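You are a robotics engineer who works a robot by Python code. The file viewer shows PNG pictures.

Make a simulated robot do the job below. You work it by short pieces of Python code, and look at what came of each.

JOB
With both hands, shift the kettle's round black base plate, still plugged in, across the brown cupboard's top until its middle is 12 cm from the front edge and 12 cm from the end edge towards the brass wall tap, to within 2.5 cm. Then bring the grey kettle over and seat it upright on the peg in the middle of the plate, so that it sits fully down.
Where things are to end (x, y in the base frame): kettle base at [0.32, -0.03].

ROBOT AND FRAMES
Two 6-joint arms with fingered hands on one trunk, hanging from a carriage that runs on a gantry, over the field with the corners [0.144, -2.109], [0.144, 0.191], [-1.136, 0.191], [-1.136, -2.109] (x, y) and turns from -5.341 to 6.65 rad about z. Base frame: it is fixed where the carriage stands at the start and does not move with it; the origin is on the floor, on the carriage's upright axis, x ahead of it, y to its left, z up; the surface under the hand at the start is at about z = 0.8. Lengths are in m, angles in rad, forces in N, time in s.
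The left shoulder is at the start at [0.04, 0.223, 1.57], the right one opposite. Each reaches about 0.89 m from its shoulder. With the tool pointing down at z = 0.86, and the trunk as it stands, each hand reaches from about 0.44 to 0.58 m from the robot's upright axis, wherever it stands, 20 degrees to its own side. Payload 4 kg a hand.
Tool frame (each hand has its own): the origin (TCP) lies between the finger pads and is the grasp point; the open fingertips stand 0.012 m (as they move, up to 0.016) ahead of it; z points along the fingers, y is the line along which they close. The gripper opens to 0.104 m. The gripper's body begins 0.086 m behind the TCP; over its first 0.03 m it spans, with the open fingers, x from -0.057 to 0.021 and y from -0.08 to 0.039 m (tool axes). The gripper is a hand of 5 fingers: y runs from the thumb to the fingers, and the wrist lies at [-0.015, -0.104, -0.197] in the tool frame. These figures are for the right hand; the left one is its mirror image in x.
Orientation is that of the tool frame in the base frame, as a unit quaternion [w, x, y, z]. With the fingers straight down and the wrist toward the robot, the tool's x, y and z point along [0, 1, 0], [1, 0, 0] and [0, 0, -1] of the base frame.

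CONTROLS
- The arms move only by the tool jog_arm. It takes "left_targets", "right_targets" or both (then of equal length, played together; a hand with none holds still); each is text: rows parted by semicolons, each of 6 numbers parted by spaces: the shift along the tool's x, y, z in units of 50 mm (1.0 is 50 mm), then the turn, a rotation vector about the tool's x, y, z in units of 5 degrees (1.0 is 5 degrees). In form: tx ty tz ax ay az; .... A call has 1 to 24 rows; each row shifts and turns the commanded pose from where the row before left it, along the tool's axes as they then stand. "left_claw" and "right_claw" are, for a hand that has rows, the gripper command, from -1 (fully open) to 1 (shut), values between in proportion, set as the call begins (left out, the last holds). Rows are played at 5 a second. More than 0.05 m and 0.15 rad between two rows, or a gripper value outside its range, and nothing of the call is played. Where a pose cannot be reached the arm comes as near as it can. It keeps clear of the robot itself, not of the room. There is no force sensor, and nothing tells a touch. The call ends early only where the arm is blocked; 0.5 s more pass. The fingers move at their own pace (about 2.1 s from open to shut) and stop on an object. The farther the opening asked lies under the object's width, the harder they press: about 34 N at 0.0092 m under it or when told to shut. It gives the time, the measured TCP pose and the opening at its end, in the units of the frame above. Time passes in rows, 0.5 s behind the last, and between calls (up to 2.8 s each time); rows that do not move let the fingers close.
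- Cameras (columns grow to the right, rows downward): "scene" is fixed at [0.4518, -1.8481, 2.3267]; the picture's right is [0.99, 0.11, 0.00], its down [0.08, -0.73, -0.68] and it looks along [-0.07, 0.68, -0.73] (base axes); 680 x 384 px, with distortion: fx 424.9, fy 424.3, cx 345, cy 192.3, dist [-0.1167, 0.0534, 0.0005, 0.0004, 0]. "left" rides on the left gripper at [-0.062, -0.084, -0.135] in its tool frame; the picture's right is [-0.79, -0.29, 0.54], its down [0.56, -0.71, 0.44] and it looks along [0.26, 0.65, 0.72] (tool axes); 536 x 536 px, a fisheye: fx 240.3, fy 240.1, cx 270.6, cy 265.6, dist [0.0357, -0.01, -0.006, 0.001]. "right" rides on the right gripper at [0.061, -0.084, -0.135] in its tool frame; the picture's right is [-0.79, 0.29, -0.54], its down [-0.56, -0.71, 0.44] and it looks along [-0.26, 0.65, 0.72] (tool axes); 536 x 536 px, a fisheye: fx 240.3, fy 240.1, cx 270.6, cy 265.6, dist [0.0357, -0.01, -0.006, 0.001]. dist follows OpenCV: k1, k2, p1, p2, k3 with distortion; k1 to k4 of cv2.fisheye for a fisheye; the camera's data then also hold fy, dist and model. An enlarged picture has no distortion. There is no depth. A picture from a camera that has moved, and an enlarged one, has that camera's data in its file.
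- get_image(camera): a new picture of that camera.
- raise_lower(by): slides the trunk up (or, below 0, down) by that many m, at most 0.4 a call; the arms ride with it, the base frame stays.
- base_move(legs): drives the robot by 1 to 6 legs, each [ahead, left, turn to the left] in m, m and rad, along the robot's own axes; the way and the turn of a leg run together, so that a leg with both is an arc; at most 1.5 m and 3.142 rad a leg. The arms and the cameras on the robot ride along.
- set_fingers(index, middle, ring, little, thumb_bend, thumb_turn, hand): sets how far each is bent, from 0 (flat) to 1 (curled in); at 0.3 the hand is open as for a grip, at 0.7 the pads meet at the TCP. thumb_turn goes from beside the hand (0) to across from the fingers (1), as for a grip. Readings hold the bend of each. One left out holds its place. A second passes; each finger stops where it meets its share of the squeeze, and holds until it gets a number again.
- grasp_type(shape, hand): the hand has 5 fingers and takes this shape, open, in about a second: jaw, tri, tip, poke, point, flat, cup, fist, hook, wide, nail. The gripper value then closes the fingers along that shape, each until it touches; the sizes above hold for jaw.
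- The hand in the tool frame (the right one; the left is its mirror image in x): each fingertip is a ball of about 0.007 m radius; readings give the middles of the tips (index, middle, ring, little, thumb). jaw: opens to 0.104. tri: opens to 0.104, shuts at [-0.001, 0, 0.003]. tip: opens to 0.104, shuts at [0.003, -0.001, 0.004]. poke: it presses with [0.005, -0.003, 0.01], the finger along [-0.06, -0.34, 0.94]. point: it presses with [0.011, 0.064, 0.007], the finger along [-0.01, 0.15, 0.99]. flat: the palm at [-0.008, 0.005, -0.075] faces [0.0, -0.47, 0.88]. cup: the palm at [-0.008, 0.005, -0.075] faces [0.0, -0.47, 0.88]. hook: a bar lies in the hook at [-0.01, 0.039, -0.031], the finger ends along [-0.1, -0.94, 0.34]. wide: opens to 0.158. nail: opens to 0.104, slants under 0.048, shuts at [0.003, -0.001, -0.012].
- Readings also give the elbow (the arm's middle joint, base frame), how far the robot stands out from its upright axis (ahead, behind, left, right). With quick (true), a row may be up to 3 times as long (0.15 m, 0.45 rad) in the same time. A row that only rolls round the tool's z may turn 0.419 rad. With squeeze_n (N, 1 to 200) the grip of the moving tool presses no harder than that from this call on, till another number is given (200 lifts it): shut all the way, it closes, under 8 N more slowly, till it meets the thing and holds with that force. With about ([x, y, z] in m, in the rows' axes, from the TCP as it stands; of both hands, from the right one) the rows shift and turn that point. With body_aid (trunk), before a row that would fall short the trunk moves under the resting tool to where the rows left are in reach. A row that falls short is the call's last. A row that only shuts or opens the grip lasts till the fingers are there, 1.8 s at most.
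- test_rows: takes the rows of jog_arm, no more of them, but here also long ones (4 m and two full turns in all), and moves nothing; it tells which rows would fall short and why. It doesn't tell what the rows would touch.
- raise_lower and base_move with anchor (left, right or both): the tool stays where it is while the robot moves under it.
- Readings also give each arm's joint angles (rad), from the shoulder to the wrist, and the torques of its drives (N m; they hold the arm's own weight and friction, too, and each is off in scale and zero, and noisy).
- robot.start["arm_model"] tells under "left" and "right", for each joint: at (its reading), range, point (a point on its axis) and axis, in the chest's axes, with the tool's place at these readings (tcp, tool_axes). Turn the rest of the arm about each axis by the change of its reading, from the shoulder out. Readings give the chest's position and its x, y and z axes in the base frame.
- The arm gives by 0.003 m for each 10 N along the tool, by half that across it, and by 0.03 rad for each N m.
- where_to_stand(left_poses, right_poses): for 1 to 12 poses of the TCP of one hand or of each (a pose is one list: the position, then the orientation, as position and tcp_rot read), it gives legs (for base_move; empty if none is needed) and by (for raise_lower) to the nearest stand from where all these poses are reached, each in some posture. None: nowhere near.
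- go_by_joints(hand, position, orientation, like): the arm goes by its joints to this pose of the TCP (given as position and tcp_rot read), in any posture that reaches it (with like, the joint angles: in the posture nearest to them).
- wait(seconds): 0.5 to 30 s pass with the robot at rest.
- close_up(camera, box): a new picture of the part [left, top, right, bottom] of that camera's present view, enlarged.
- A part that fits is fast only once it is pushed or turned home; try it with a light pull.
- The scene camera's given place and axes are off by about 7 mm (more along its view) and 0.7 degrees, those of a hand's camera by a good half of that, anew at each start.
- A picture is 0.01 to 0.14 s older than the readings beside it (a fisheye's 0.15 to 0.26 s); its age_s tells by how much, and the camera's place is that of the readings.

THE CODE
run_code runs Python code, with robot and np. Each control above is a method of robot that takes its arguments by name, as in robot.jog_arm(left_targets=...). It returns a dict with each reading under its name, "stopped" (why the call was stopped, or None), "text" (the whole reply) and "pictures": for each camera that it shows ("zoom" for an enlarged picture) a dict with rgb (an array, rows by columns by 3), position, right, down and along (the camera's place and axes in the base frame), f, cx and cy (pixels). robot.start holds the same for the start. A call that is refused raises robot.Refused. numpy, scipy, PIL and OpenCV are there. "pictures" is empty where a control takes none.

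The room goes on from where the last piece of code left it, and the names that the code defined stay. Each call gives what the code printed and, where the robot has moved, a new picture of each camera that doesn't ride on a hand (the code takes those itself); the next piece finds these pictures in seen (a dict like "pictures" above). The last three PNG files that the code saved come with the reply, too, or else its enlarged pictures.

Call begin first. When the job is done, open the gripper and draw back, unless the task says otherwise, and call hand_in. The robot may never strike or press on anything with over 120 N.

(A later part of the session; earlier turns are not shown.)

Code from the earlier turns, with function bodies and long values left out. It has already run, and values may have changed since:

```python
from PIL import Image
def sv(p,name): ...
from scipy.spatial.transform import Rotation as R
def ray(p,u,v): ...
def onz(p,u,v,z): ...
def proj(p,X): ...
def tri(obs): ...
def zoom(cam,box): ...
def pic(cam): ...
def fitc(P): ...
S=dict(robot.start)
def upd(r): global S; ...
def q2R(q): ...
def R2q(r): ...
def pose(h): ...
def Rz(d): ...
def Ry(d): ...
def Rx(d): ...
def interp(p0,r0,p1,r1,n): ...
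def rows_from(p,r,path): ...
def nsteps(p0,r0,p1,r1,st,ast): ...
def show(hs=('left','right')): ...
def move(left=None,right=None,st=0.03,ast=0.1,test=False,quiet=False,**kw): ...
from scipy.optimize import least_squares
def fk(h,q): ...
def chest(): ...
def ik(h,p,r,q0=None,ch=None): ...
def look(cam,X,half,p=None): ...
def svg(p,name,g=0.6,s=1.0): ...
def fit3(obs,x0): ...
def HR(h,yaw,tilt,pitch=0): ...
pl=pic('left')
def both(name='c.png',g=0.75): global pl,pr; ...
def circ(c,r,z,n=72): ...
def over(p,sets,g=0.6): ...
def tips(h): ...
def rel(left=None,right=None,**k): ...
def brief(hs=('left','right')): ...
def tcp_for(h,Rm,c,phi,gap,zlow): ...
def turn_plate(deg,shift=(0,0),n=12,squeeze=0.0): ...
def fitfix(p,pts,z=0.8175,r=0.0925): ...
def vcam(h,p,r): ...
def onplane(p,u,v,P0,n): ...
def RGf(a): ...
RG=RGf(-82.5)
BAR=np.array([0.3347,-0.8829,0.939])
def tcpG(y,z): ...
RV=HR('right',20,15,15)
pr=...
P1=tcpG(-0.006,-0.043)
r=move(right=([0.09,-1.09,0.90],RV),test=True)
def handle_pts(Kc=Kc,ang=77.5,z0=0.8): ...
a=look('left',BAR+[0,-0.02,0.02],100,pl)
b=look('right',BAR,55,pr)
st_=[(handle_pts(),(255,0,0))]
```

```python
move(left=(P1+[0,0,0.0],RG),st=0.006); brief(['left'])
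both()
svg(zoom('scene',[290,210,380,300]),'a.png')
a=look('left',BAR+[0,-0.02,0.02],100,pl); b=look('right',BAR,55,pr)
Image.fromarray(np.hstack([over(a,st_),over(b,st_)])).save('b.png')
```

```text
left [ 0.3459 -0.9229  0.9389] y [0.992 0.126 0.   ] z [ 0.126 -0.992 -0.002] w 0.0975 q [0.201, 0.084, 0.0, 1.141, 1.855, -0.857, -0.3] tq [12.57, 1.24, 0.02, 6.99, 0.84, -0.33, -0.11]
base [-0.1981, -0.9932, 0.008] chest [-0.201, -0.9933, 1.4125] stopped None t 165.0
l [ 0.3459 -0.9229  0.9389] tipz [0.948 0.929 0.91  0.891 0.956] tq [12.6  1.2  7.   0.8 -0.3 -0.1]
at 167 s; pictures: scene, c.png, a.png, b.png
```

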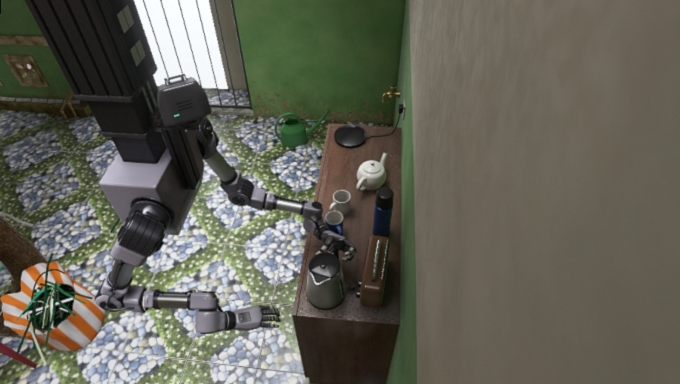

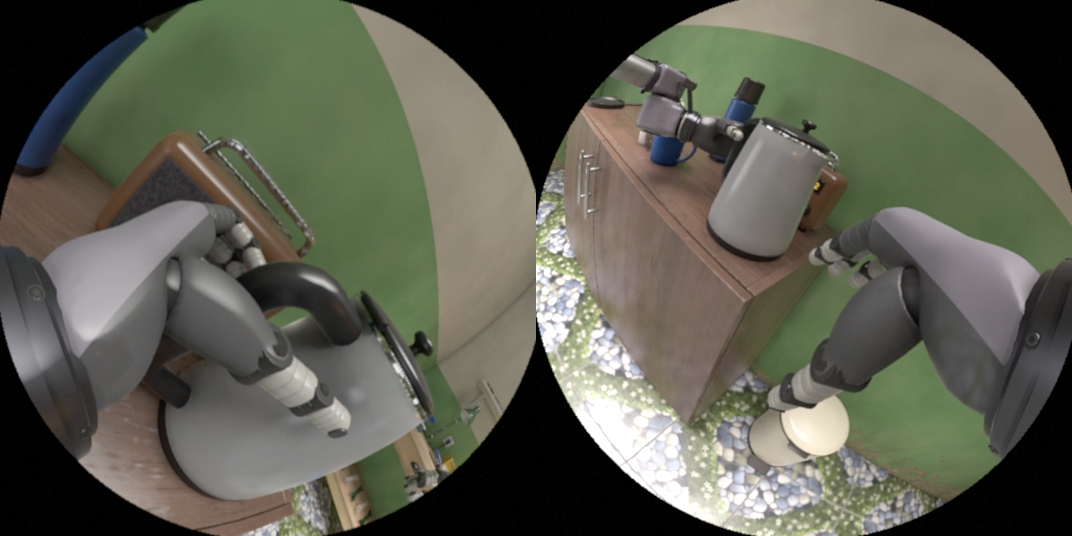

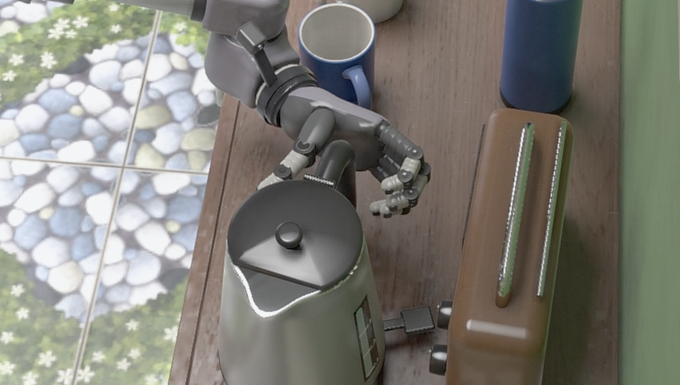

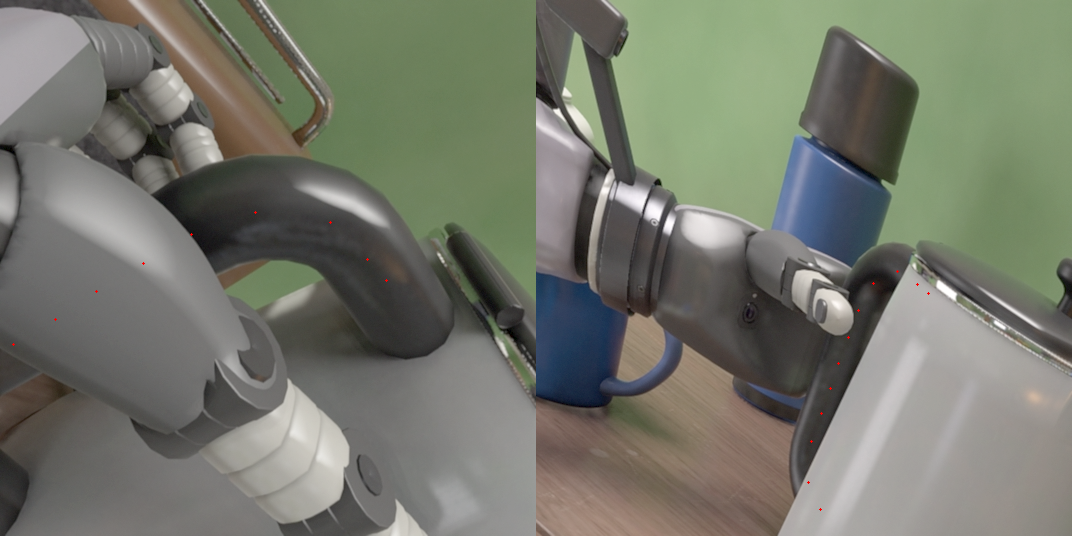

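```python
move(left=(tcpG(0.002,-0.050)+[0,0,0.003],RG),st=0.003,quiet=True); brief(['left'])
move(left=(tcpG(0.014,-0.050)+[0,0,0.003],RG),st=0.003,quiet=True); brief(['left'])
print(S['left_fingertips'])
both()
svg(zoom('scene',[290,210,380,300]),'a.png')
a=look('left',BAR+[0,-0.02,0.02],100,pl); b=look('right',BAR,55,pr)
Image.fromarray(np.hstack([over(a,st_),over(b,st_)])).save('b.png')
```

```text
l [ 0.3409 -0.9333  0.9424] tipz [0.951 0.932 0.914 0.895 0.96 ] tq [11.8  0.3  6.8  0.9 -0.2 -0.2]
l [ 0.3263 -0.9347  0.9414] tipz [0.95  0.931 0.913 0.894 0.959] tq [11.7  0.3  6.5  0.9 -0.4 -0.2]
[[-0.0089, 0.0331, -0.0164], [0.01, 0.036, -0.0108], [0.0287, 0.0312, -0.0163], [0.0476, 0.0209, -0.0294], [-0.0171, -0.0799, -0.0089]]
at 174 s; pictures: scene, c.png, a.png, b.png
```

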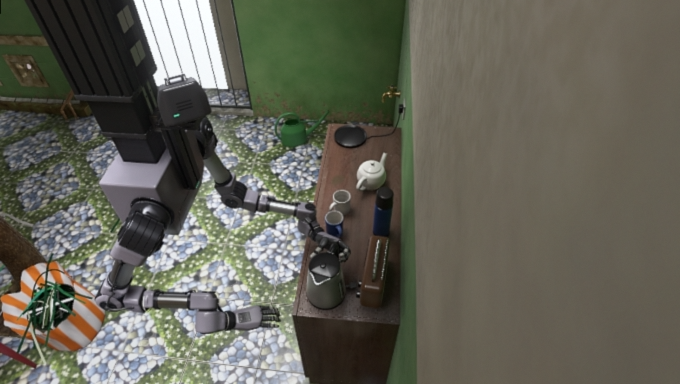

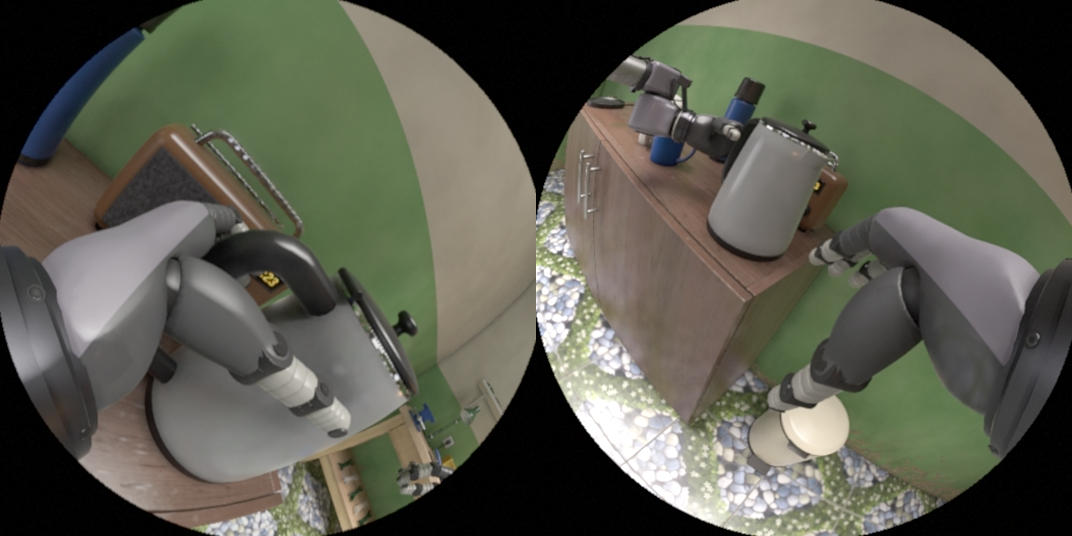

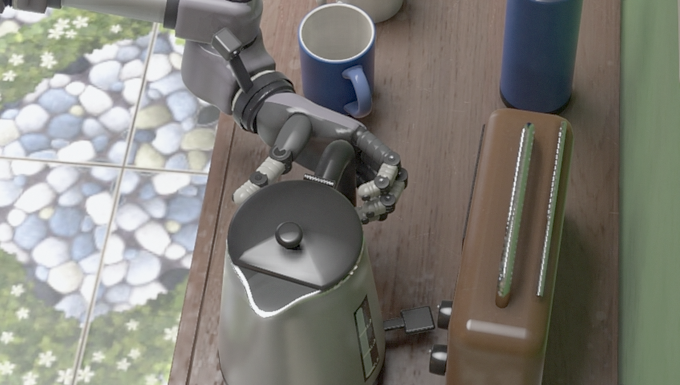

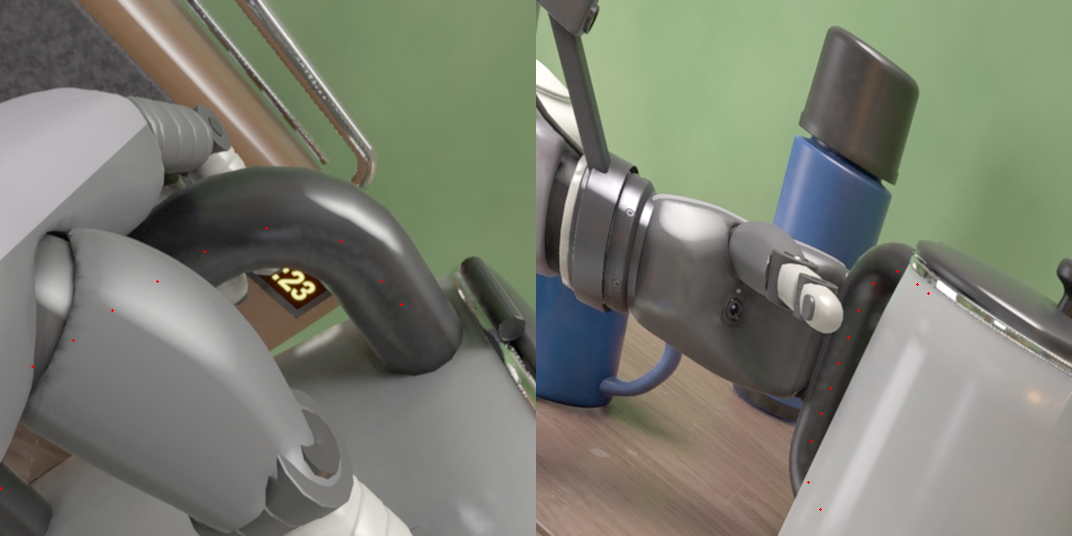

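```python
move(left=(tcpG(0.016,-0.053)+[0,0,0.003],RG),st=0.002,quiet=True); brief(['left'])
r=upd(robot.set_fingers(hand='left',index=1,middle=1,ring=1,little=1)); print(S['t'],S['left_fingertips'],S['left_bend'])
r=upd(robot.wait(seconds=2)); print(S['t'],S['left_fingertips'],S['left_bend']); brief(['left'])
both()
svg(zoom('scene',[290,210,380,300]),'a.png')
a=look('left',BAR+[0,-0.02,0.02],100,pl); b=look('right',BAR,55,pr)
Image.fromarray(np.hstack([over(a,st_),over(b,st_)])).save('b.png')
```

```text
l [ 0.3266 -0.937   0.9411] tipz [0.95  0.931 0.912 0.893 0.958] tq [11.5 -0.1  6.6  0.8 -0.2 -0.2]
178.0 [[-0.0057, -0.0011, -0.0339], [0.0103, -0.0004, -0.0293], [0.026, -0.0033, -0.0349], [0.0436, -0.0053, -0.0461], [-0.0171, -0.0799, -0.0089]] [0.85, 0.83, 0.84, 0.86, 0.0, 0.86]
180.1 [[-0.0065, -0.0055, -0.0571], [0.0107, -0.0062, -0.0581], [0.0262, -0.013, -0.0639], [0.041, -0.0154, -0.0682], [-0.018, -0.0779, -0.007]] [0.99, 1.0, 1.0, 1.0, 0.03, 0.85]
l [ 0.3255 -0.9378  0.9419] tipz [0.949 0.932 0.916 0.902 0.959] tq [10.6 -0.   6.2  1.1  0.   0.5]
at 182 s; pictures: scene, c.png, a.png, b.png
```

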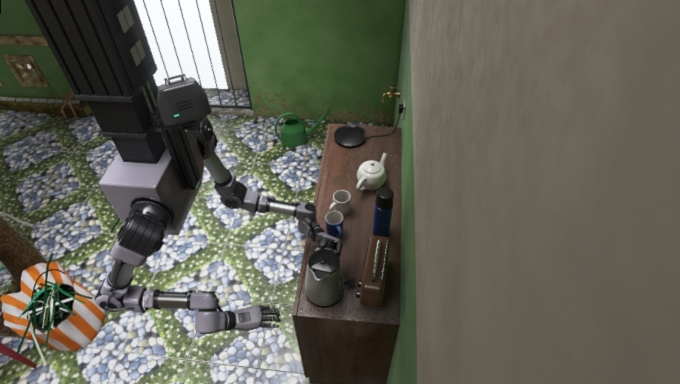

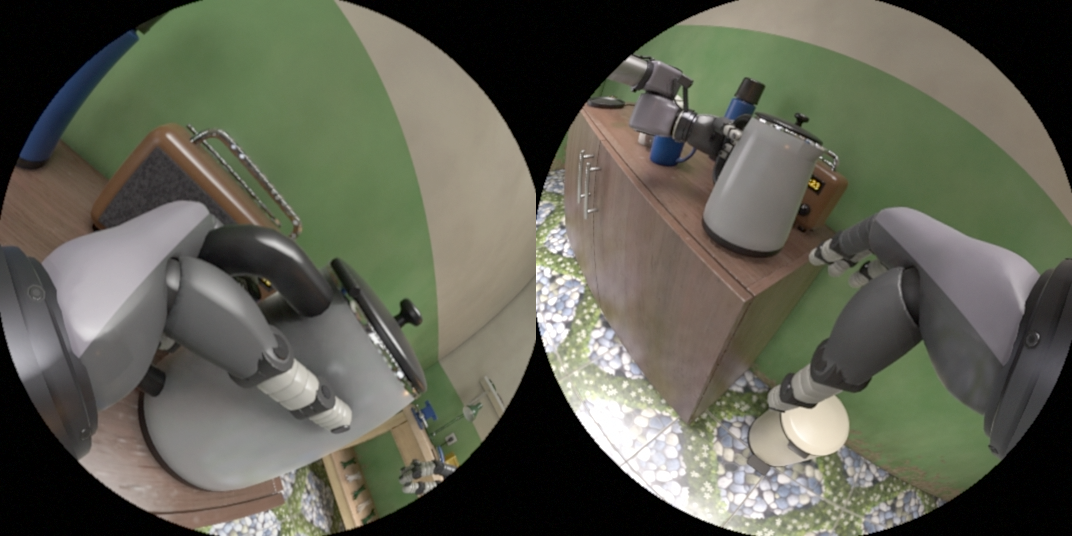

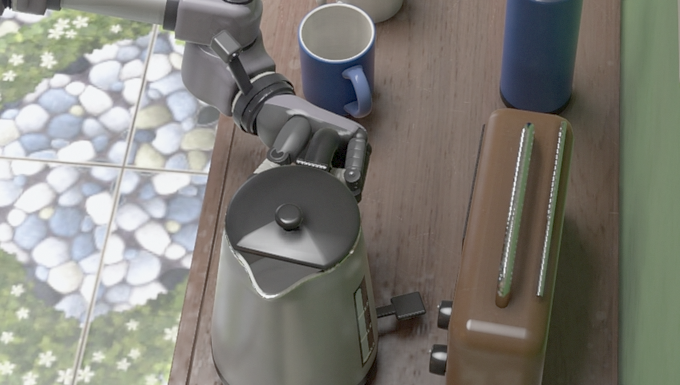

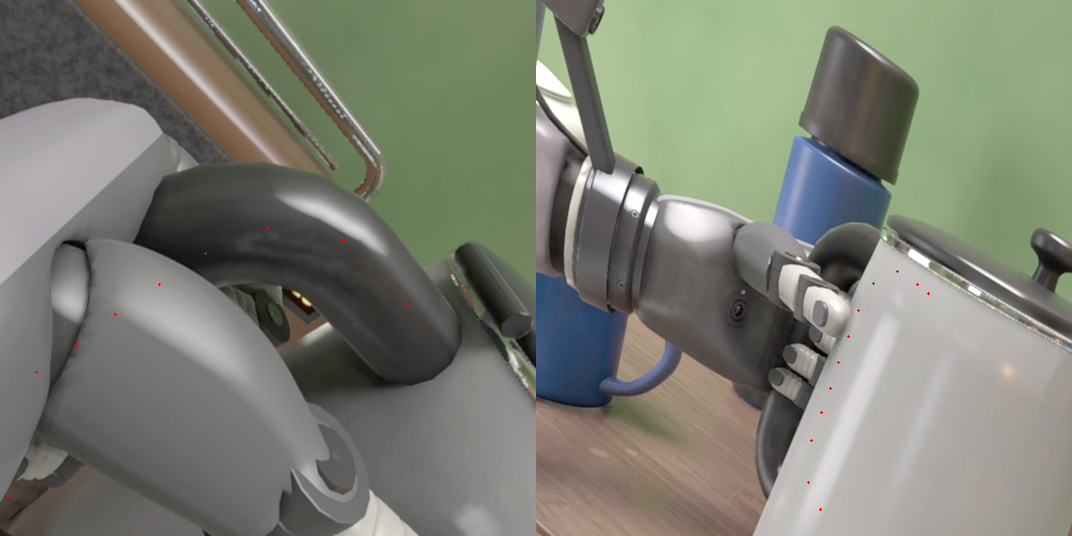

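```python
for i in range(3):
    rel([0,0,0.008],None,st=0.003,quiet=True); brief(['left']); print(S['left_bend'])
show(['left']); print(S['left_fingertips'])
both()
svg(zoom('scene',[285,215,385,320]),'a.png')
b=look('right',[0.305,-0.985,0.92],90,pr); svg(b,'b.png',s=1.5)
```

```text
l [ 0.3238 -0.936   0.9459] tipz [0.953 0.936 0.921 0.906 0.964] tq [16.6 -2.4 11.6  3.3 -0.5  0.7]
[0.98, 0.99, 1.0, 1.0, 0.06, 0.85]
l [ 0.3247 -0.937   0.9593] tipz [0.965 0.949 0.933 0.917 0.978] tq [16.9 -1.7 11.   3.  -0.3  0.7]
[1.0, 1.0, 0.97, 0.97, 0.01, 0.85]
l [ 0.3257 -0.9358  0.9653] tipz [0.971 0.956 0.939 0.923 0.984] tq [17.4 -2.7 12.8  3.4 -0.2  0.7]
[0.99, 1.0, 0.98, 0.98, 0.02, 0.85]
left [ 0.3257 -0.9358  0.9653] y [ 0.992  0.129 -0.011] z [ 0.129 -0.992  0.002] w 0.0722 q [0.082, 0.047, 0.0, 1.4, 1.695, -0.808, -0.106] tq [17.39, -2.7, -0.15, 12.78, 3.42, -0.16, 0.71]
base [-0.1981, -0.9932, 0.008] chest [-0.2028, -0.9917, 1.4124] stopped None t 188.6
[[-0.0061, -0.007, -0.0567], [0.0097, -0.0078, -0.0568], [0.0263, -0.0096, -0.0601], [0.042, -0.0123, -0.0633], [-0.0183, -0.0796, -0.0084]]
at 190 s; pictures: scene, c.png, a.png, b.png
```

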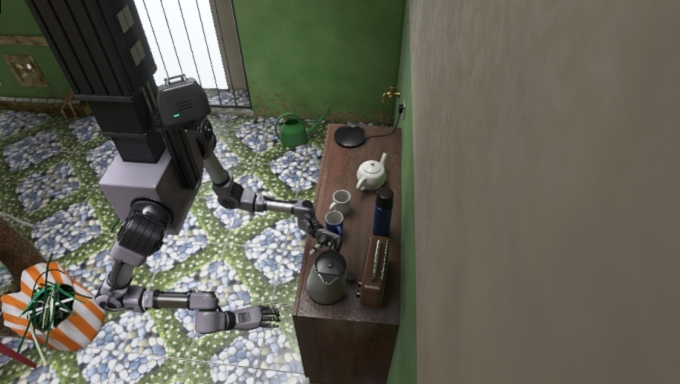

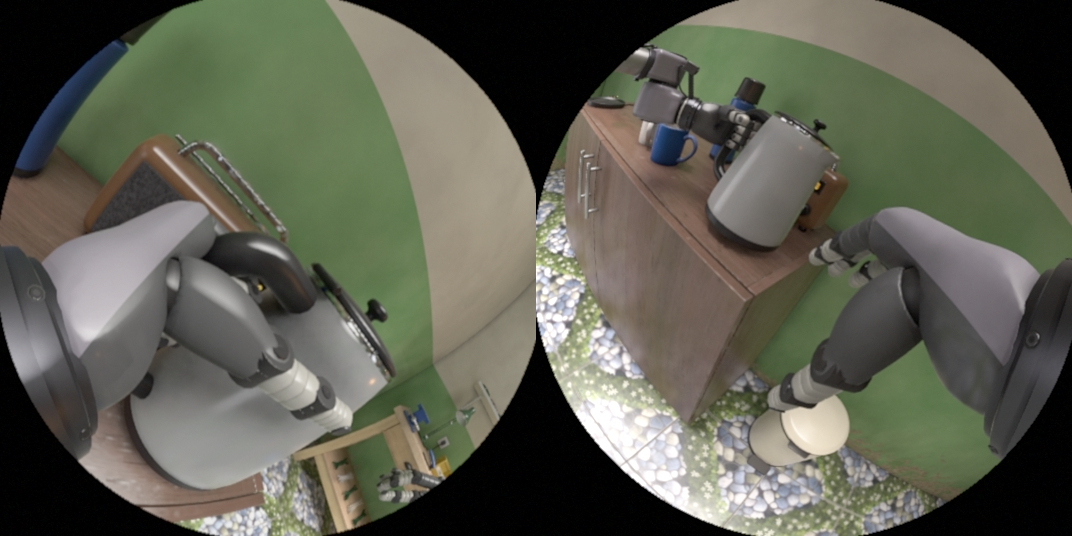

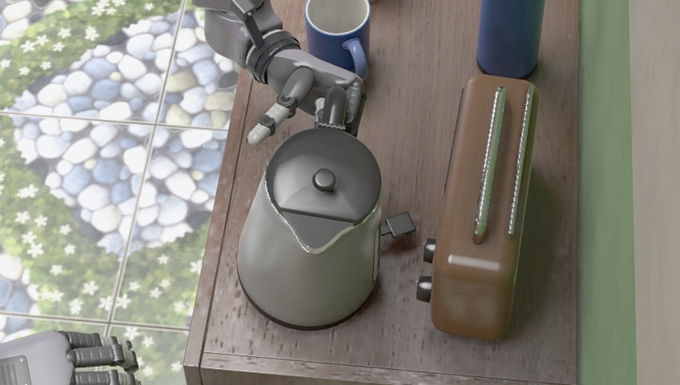

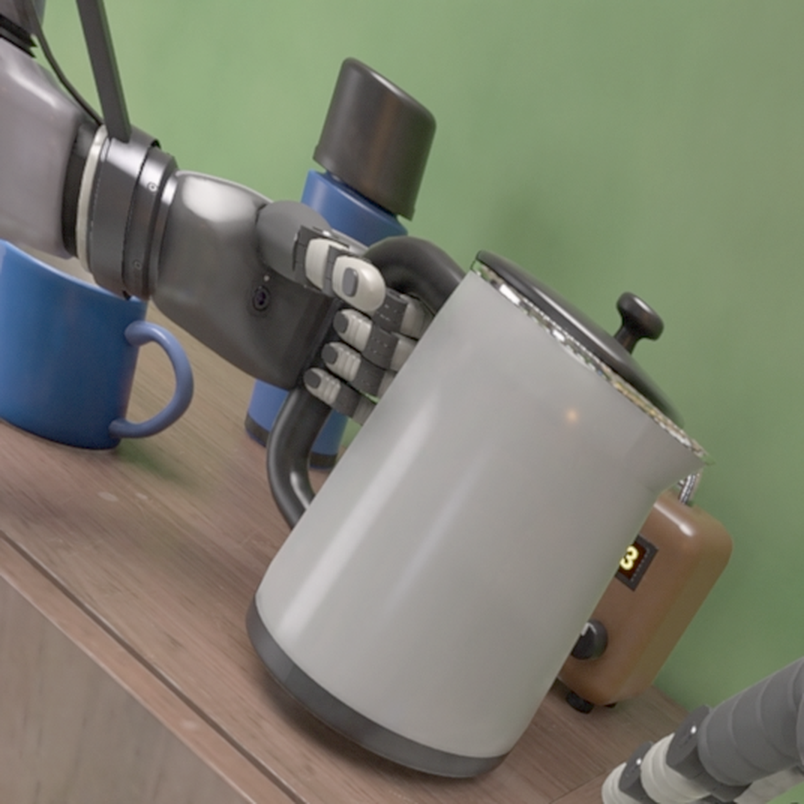

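```python
kr=b
kl=look('left',[0.31,-0.97,0.92],150,pl); svg(kl,'a.png',s=1.5)
def kT(x): return np.array(x[:3]),R.from_rotvec([x[3],x[4],0])*R.from_rotvec([0,0,x[5]])
FEAT=dict(foot=('c',0.0795,0.001),band=('c',0.0805,0.012),rim=('c',0.0615,0.186),lid=('c',0.059,0.195),knob=('p',[-0.0145,0,0.2186]),spout=('p',[-0.082,0,0.187]),hingeA=('p',[0.06,0.015,0.194]),hingeB=('p',[0.06,-0.015,0.194]))
def kres(x,obs):
    c,r=kT(x); n=r.apply([0,0,1]); out=[]
    for p,name,pts in obs:
        for u,v in pts:
            o,d=ray(p,u,v)
            if name=='sil':
                w=np.cross(d,n); w/=np.linalg.norm(w); dist=abs((o-c)@w)
                s=np.linalg.lstsq(np.c_[d,-n],c-o,rcond=None)[0][1]
                out.append(dist-(0.0805-(s-0.012)*0.019/0.174)); continue
            F=FEAT[name]
            if F[0]=='p':
                X=c+r.apply(F[1]); e=np.cross(X-o,d); out+=list(e*1.5)
            else:
                P=c+r.apply(circ([0,0],F[1],F[2],720)); out.append(np.linalg.norm(np.cross(P-o,d),axis=1).min())
    return np.array(out)
def kfit(obs,x0):
    s=least_squares(kres,x0,args=(obs,),x_scale=[.01,.01,.01,.1,.1,.1],diff_step=None); c,r=kT(s.x); n=r.apply([0,0,1])
    print('foot',c.round(4),'axis',n.round(3),'tilt %.1f yaw %.1f'%(np.degrees(np.arccos(n[2])),np.degrees(s.x[5])),'rms',np.sqrt((s.fun**2).mean()).round(4),'lowest',(c[2]-0.0795*np.hypot(n[0],n[1])).round(4)); return s.x
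def kwire(x):
    c,r=kT(x); P=[circ([0,0],F[1],F[2],60) if F[0]=='c' else np.array([F[1]]) for F in FEAT.values()]
    return c+r.apply(np.vstack(P))
def sc(pts,s=1.5): return [(u/s,v/s) for u,v in pts]
obsR=[(kr,'foot',sc([(262,668),(300,708),(360,745),(420,770),(470,777)])),(kr,'band',sc([(275,640),(330,692),(400,735),(470,757)])),(kr,'knob',sc([(641,310)])),(kr,'rim',sc([(480,278),(520,312),(580,360)])),(kr,'sil',sc([(455,288),(360,430),(262,580),(620,560),(590,610),(520,735)])),(kr,'spout',sc([(712,462)]))]
x=kfit(obsR+[(pl,'knob',[(378,309)])],[0.305,-0.975,0.82,0.15,0,1.5])
Image.fromarray(np.hstack([over(kl,[(kwire(x),(255,0,0))]),over(kr,[(kwire(x),(255,0,0))])])).save('b.png')
```

```text
foot [ 0.3001 -0.9908  0.8163] axis [ 0.133 -0.059  0.989] tilt 8.4 yaw 84.9 rms 0.0016 lowest 0.8048
at 192 s; pictures: a.png, b.png
```

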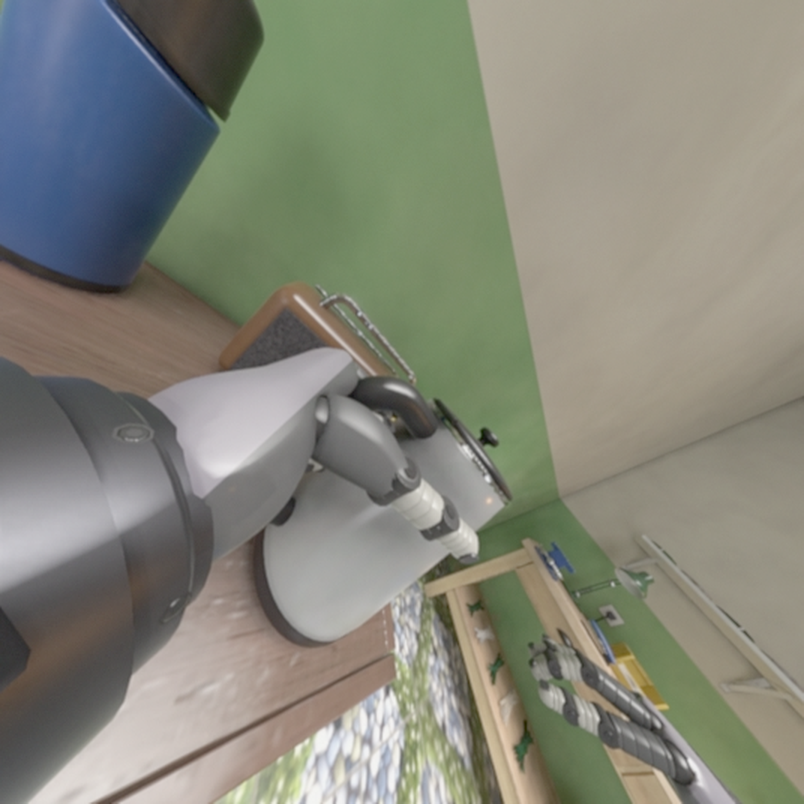

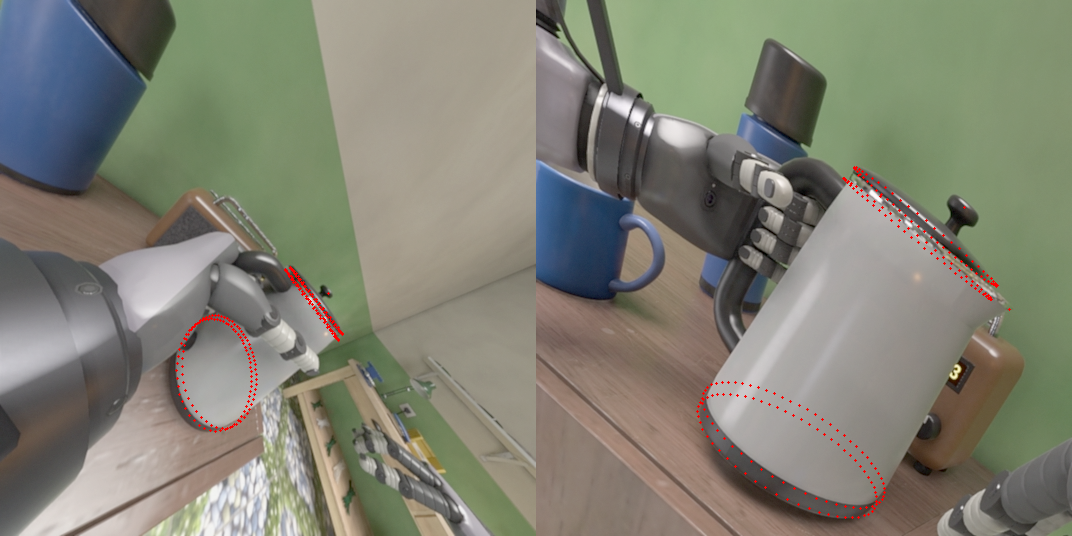

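```python
obsL=[(kl,'foot',sc([(253,560),(258,590),(275,625),(300,643)])),(kl,'band',sc([(264,550),(270,595),(290,625),(320,641)])),(kl,'sil',sc([(380,607),(420,576)])),(kl,'knob',sc([(491,436)]))]
x=kfit(obsR+obsL,x)
c,r=kT(x); n=r.apply([0,0,1])
rel([0,0,0.04],None,st=0.005,quiet=True); brief(['left'])
c=c+[0,0,0.04]
def level(n,c,frac=1.0,shift=(0,0,0),**k):
    ax=np.cross(n,[0,0,1]); rot=R.from_rotvec(ax/np.linalg.norm(ax)*np.arccos(n[2])*frac)
    p,rr=pose('left'); tgt=(c+rot.apply(p-c)+np.array(shift),rot*rr); print(tgt[0].round(3))
    t=move(left=tgt,test=True)
    if 'every row' in t['text']: move(left=tgt,st=0.003,ast=0.012)
level(n,c)
both()
svg(zoom('scene',[285,205,385,310]),'a.png')
kr=look('right',[0.305,-0.985,0.95],90,pr); kl=zoom('left',[120,250,440,536-0]) 
Image.fromarray(np.hstack([over(kl,[]),over(kr,[])])).save('b.png')
```

```text
foot [ 0.3005 -0.9874  0.8154] axis [ 0.141 -0.063  0.988] tilt 8.9 yaw 88.5 rms 0.0023 lowest 0.8031
l [ 0.324  -0.9359  1.0052] tipz [1.011 0.996 0.98  0.963 1.024] tq [16.8 -2.4 13.2  3.4  0.3  0.9]
[ 0.303 -0.926  1.003]
every row is in reach
left fingertips at the last pose, as now bent (base frame): [[0.287, -0.871, 1.005], [0.289, -0.872, 0.989], [0.291, -0.872, 0.973], [0.289, -0.868, 0.956], [0.222, -0.929, 1.012]]
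left [ 0.3031 -0.9275  1.0034] y [0.983 0.139 0.121] z [ 0.129 -0.988  0.083] w 0.0719 q [0.017, 0.093, 0.0, 1.491, 1.913, -0.824, -0.265] tq [16.72, -1.38, 0.24, 12.44, 4.16, -0.95, 0.71]
base [-0.1981, -0.9932, 0.008] chest [-0.2027, -0.9917, 1.4124] stopped None t 199.7
at 202 s; pictures: scene, c.png, a.png, b.png
```

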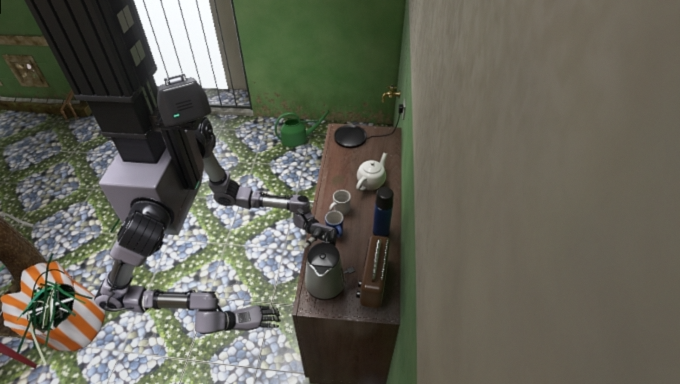

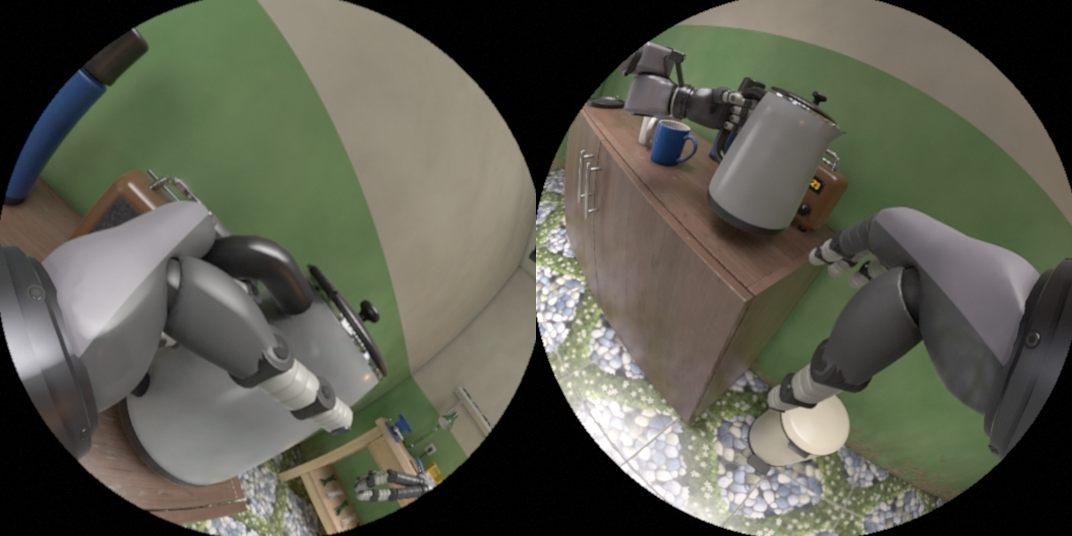

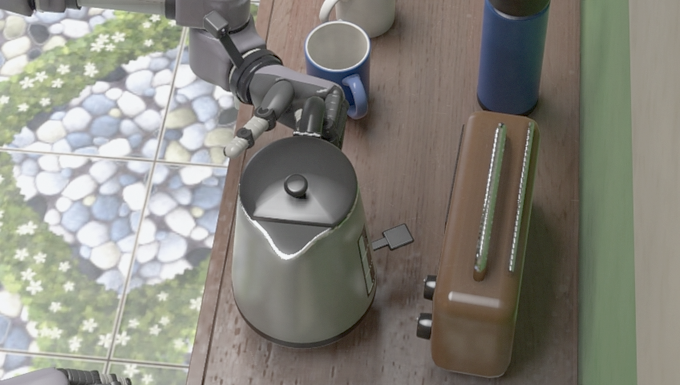

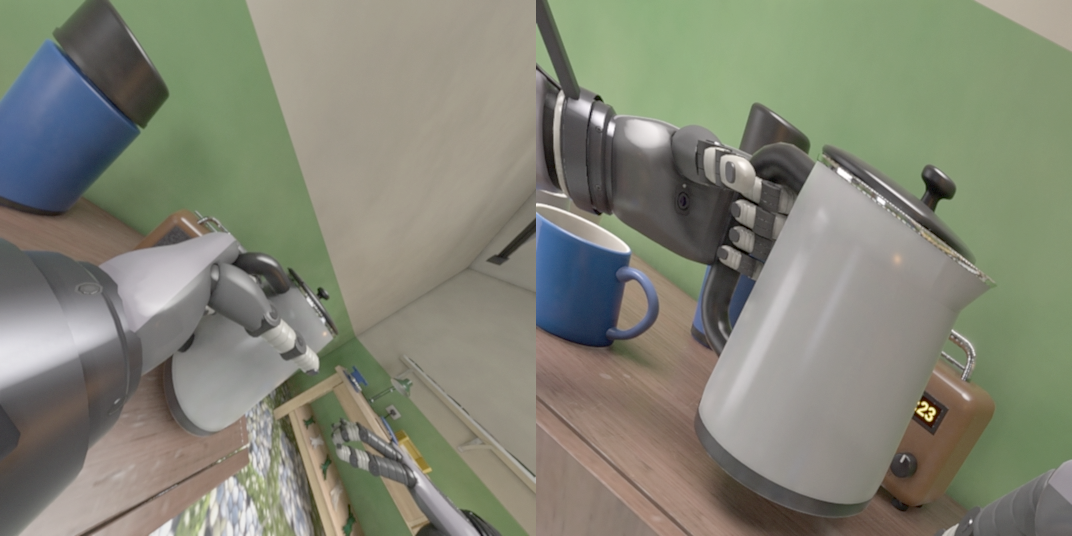

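```python
def R_(pts): return [(u-536,v) for u,v in pts]
obs=[(kr,'foot',R_([(700,442),(730,472),(780,501),(820,515),(850,517)])),(kr,'band',R_([(705,424),(740,460),(790,490),(840,503)])),(kr,'knob',R_([(939,178)])),(kr,'rim',R_([(830,170),(860,193),(900,222)])),(kr,'sil',R_([(806,178),(757,280),(708,388),(940,355),(910,420),(880,482)])),(kr,'spout',R_([(996,284)])),
(pl,'knob',[(370,311)]),(pl,'foot',[(122,415),(130,445),(155,472),(185,485)]),(pl,'band',[(128,410),(137,447),(160,471),(190,484)]),(pl,'sil',[(240,474),(300,439)])]
x=kfit(obs,[0.3,-0.987,0.855,0,0,1.5])
Image.fromarray(np.hstack([over(pl,[(kwire(x),(255,0,0))]),over(kr,[(kwire(x),(255,0,0))])])).save('b.png')
k0=zoom('left',[290,240,420,370]); print(S['left_bend'],S['left_fingertips'])
r=upd(robot.wait(seconds=4)); print(S['left_bend'],S['left_fingertips'])
k1=zoom('left',[290,240,420,370])
Image.fromarray(np.hstack([over(k0,[]),over(k1,[])])).save('a.png')
```

```text
foot [ 0.298  -0.9841  0.8494] axis [ 0.029 -0.032  0.999] tilt 2.5 yaw 89.0 rms 0.0029 lowest 0.8459
[1.0, 1.0, 0.97, 0.98, 0.02, 0.85] [[-0.0059, -0.0085, -0.0569], [0.0096, -0.0097, -0.0577], [0.0255, -0.0086, -0.0583], [0.0421, -0.0123, -0.0651], [-0.0183, -0.0796, -0.0084]]
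[1.0, 1.0, 0.97, 0.98, 0.01, 0.85] [[-0.0059, -0.0085, -0.0569], [0.0096, -0.0097, -0.0577], [0.0255, -0.0086, -0.0583], [0.0421, -0.0123, -0.0651], [-0.0183, -0.0796, -0.0084]]
at 208 s; pictures: scene, b.png, a.png
```

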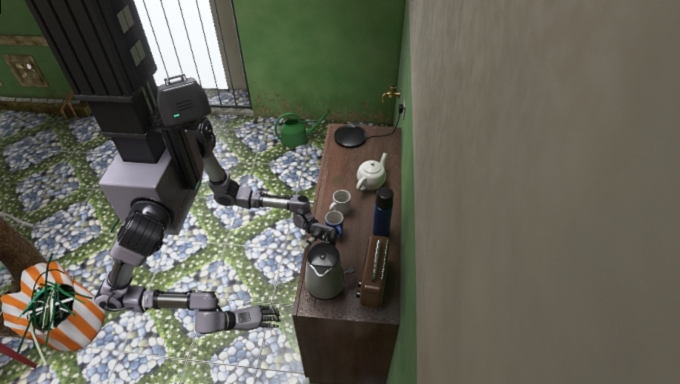

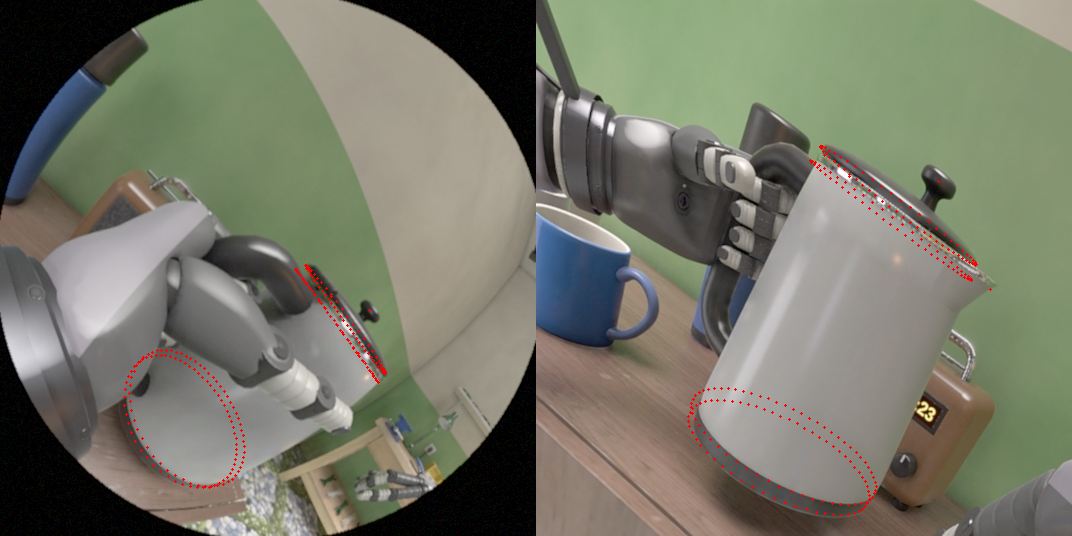

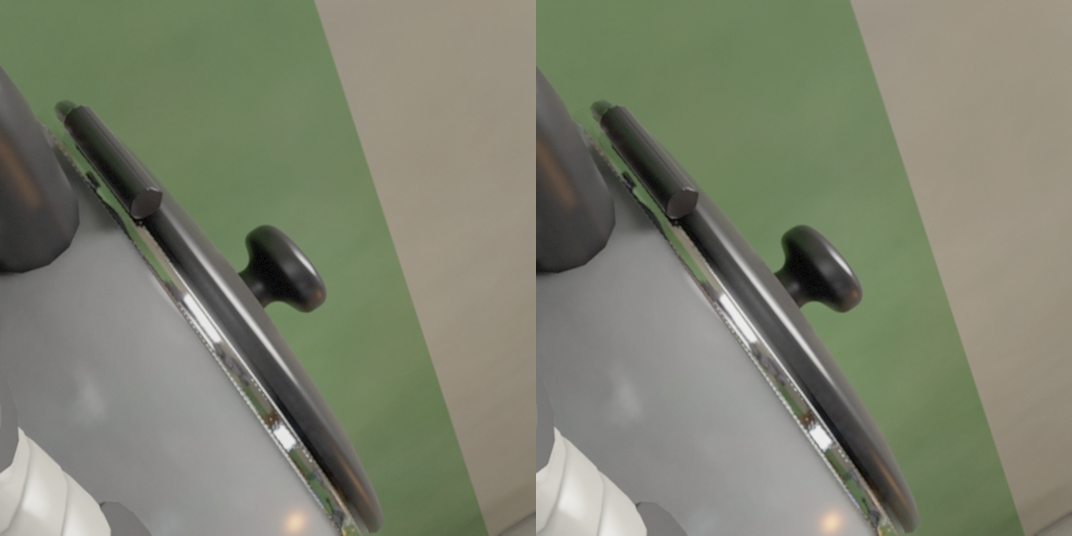

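```python
r=upd(robot.raise_lower(by=0.13)); brief(['left'])
r=upd(robot.base_move(legs=[[0.01,0.475,0]])); brief(['left']); print(r['stopped'])
svg(zoom('scene',[270,130,420,280]),'a.png')
k1=zoom('left',[290,240,420,370]); Image.fromarray(np.hstack([over(k0,[]),over(k1,[])])).save('b.png')
both()
```

```text
l [ 0.3039 -0.9277  1.1341] tipz [1.134 1.119 1.103 1.086 1.142] tq [15.9 -1.8 12.8  3.9 -0.7  0.8]
l [ 0.3157 -0.4579  1.1339] tipz [1.134 1.118 1.103 1.085 1.141] tq [16.5 -1.9 12.4  4.  -0.8  0.7]
None
at 217 s; pictures: scene, a.png, b.png, c.png
```

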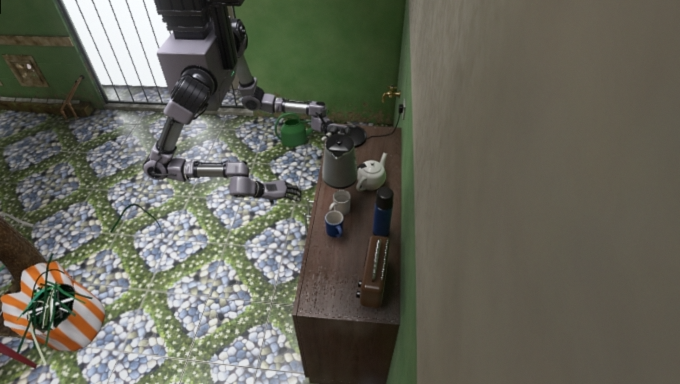

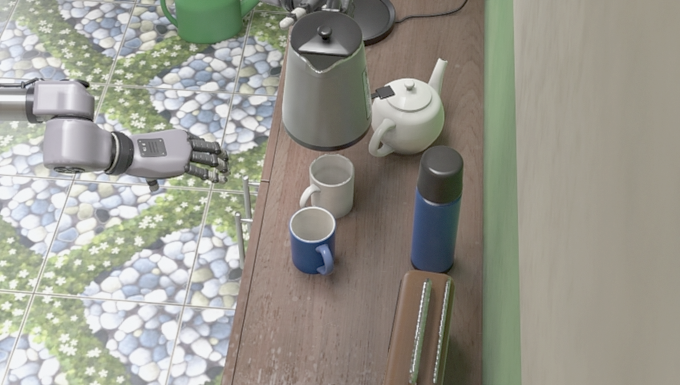

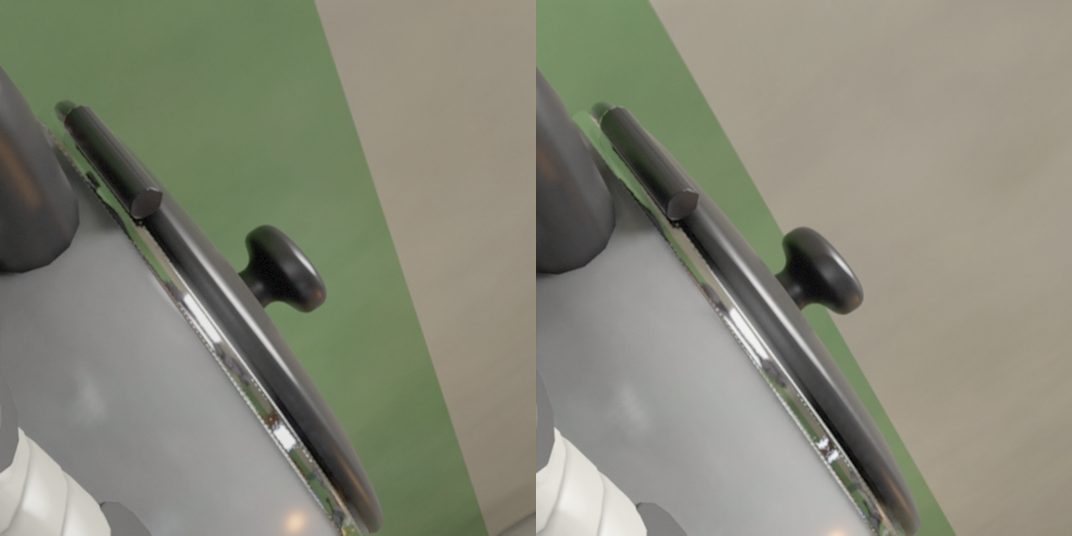

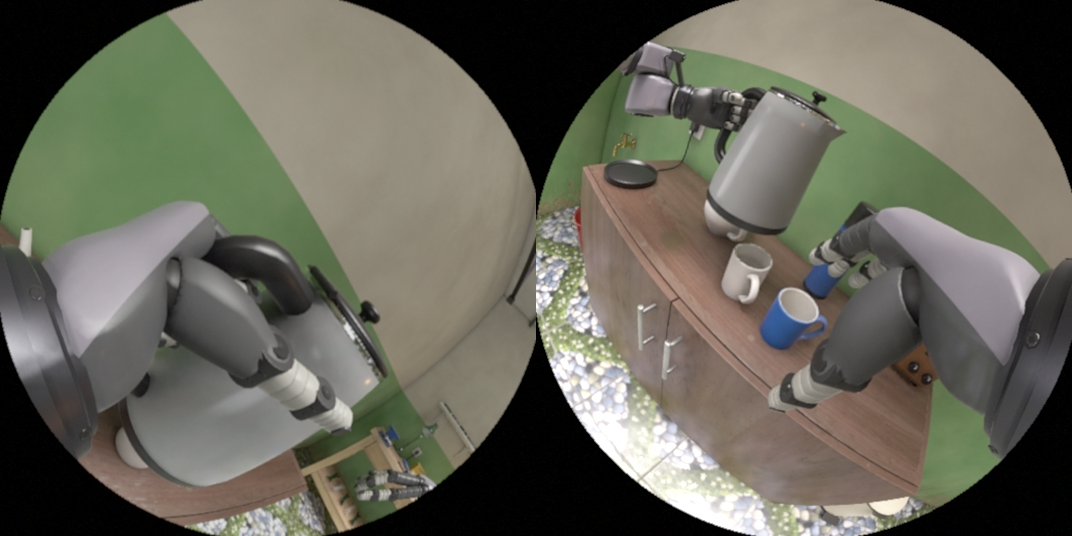

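```python
r=upd(robot.base_move(legs=[[0.01,0.485,0]])); show()
r=upd(robot.raise_lower(by=-0.11)); show()
both()
svg(zoom('scene',[310,70,400,160]),'a.png')
kr=look('right',[0.32,-0.03,0.93],100,pr); 
st_=[(circ([0.32,-0.03],0.091,0.8185),(0,255,255))]
Image.fromarray(np.hstack([over(pl,st_),over(kr,st_)])).save('b.png')
```

```text
left [0.3262 0.0208 1.1343] y [0.983 0.138 0.124] z [ 0.129 -0.988  0.082] w 0.0718 q [0.019, 0.094, 0.0, 1.491, 1.916, -0.826, -0.267] tq [16.04, -1.27, -0.16, 13.04, 3.94, -0.79, 0.79]
right [ 0.1225 -0.2433  1.0492] y [0.885 0.332 0.326] z [ 0.244  0.267 -0.932] w 0.0967 q [-0.667, 0.131, 0.0, 2.255, 0.663, -0.719, -0.504] tq [-1.52, 1.42, -0.15, 7.41, -0.35, 0.8, 0.07]
base [-0.176, -0.0439, -0.0] chest [-0.1801, -0.0445, 1.5418] stopped None t 222.2
left [0.3252 0.0213 1.0258] y [0.983 0.138 0.124] z [ 0.129 -0.988  0.082] w 0.0718 q [0.017, 0.094, 0.0, 1.496, 1.913, -0.824, -0.264] tq [16.8, -2.0, 0.18, 12.56, 4.08, -0.95, 0.75]
right [ 0.122  -0.2419  0.9379] y [0.884 0.334 0.326] z [ 0.244  0.265 -0.933] w 0.0967 q [-0.667, 0.131, 0.0, 2.257, 0.663, -0.721, -0.504] tq [-1.05, 0.99, -0.36, 7.52, -0.29, 0.86, 0.0]
base [-0.176, -0.0434, -0.0] chest [-0.179, -0.0453, 1.432] stopped None t 224.2
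at 226 s; pictures: scene, c.png, a.png, b.png
```

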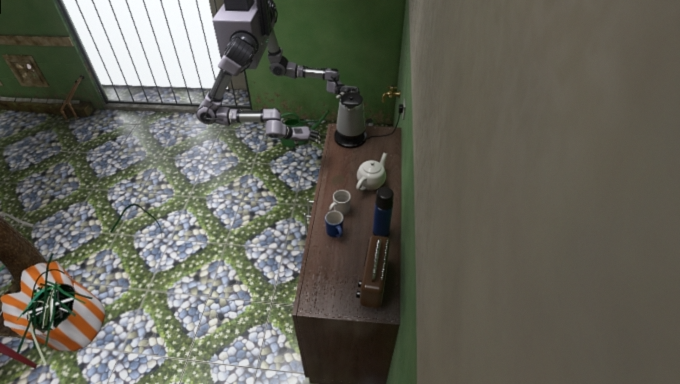

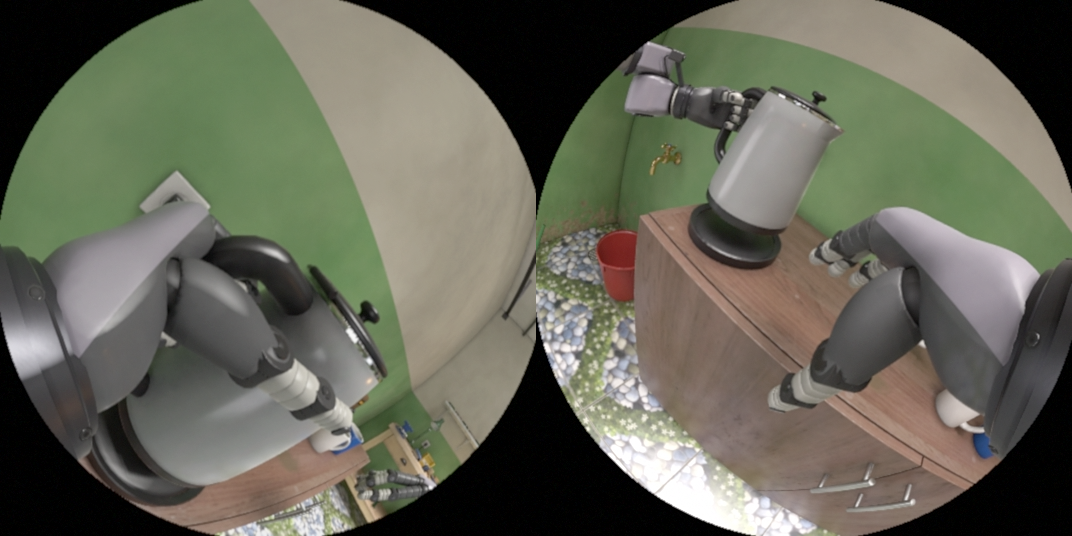

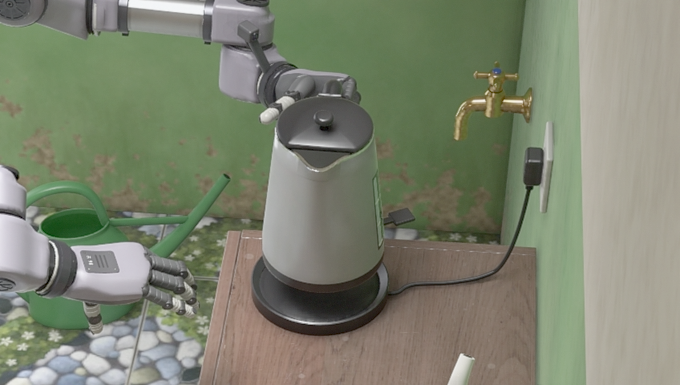

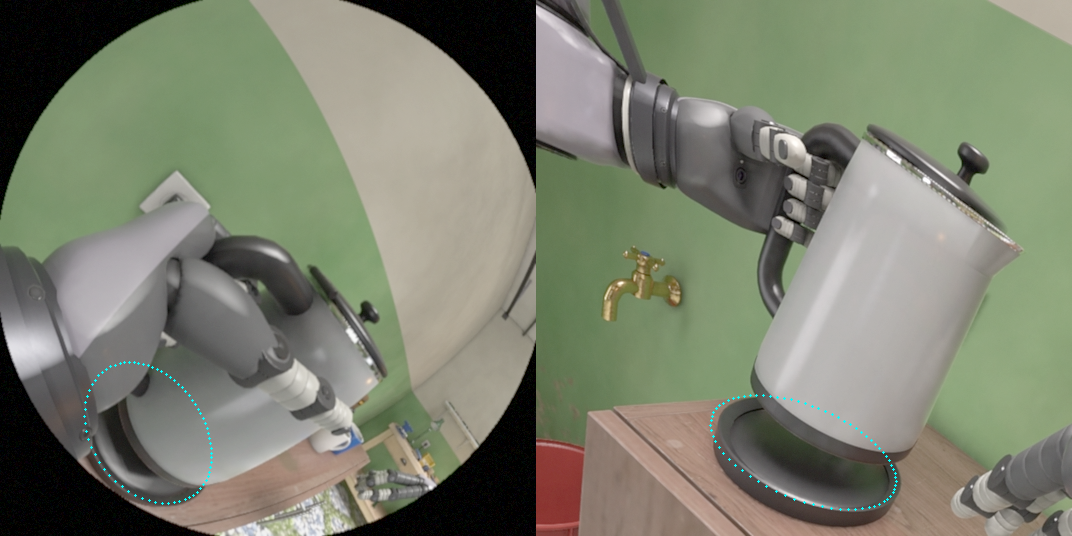

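```python
c=np.array([0.320,-0.0355,0.872]); n=np.array([0.025,-0.032,0.999]); n/=np.linalg.norm(n)
level(n,c,shift=(0,0.004,-0.028))
both()
def views():
    global vs,vr,vl
    vs=zoom('scene',[322,80,382,155]); vr=look('right',[0.32,-0.03,0.83],55); vl=zoom('left',[75,375,235,535])
    svg(vs,'a.png',s=1.6); Image.fromarray(np.hstack([over(vl,[],0.5),over(vr,[],0.5)])).save('b.png')
views()
kr=look('right',[0.32,-0.03,0.93],100,pr); svg(kr,'c.png',s=1.5)
```

```text
[0.321 0.03  0.996]
every row is in reach
left fingertips at the last pose, as now bent (base frame): [[0.306, 0.085, 0.993], [0.308, 0.084, 0.977], [0.311, 0.082, 0.961], [0.309, 0.087, 0.944], [0.241, 0.027, 1.0]]
left [0.3222 0.0281 0.995 ] y [0.98  0.144 0.139] z [ 0.128 -0.985  0.114] w 0.0719 q [0.061, 0.117, 0.0, 1.302, 2.096, -0.904, -0.463] tq [17.6, -1.62, 0.07, 11.91, 4.21, -1.78, 0.78]
base [-0.176, -0.0434, -0.0] chest [-0.1791, -0.0453, 1.432] stopped None t 231.2
at 234 s; pictures: scene, a.png, b.png, c.png
```

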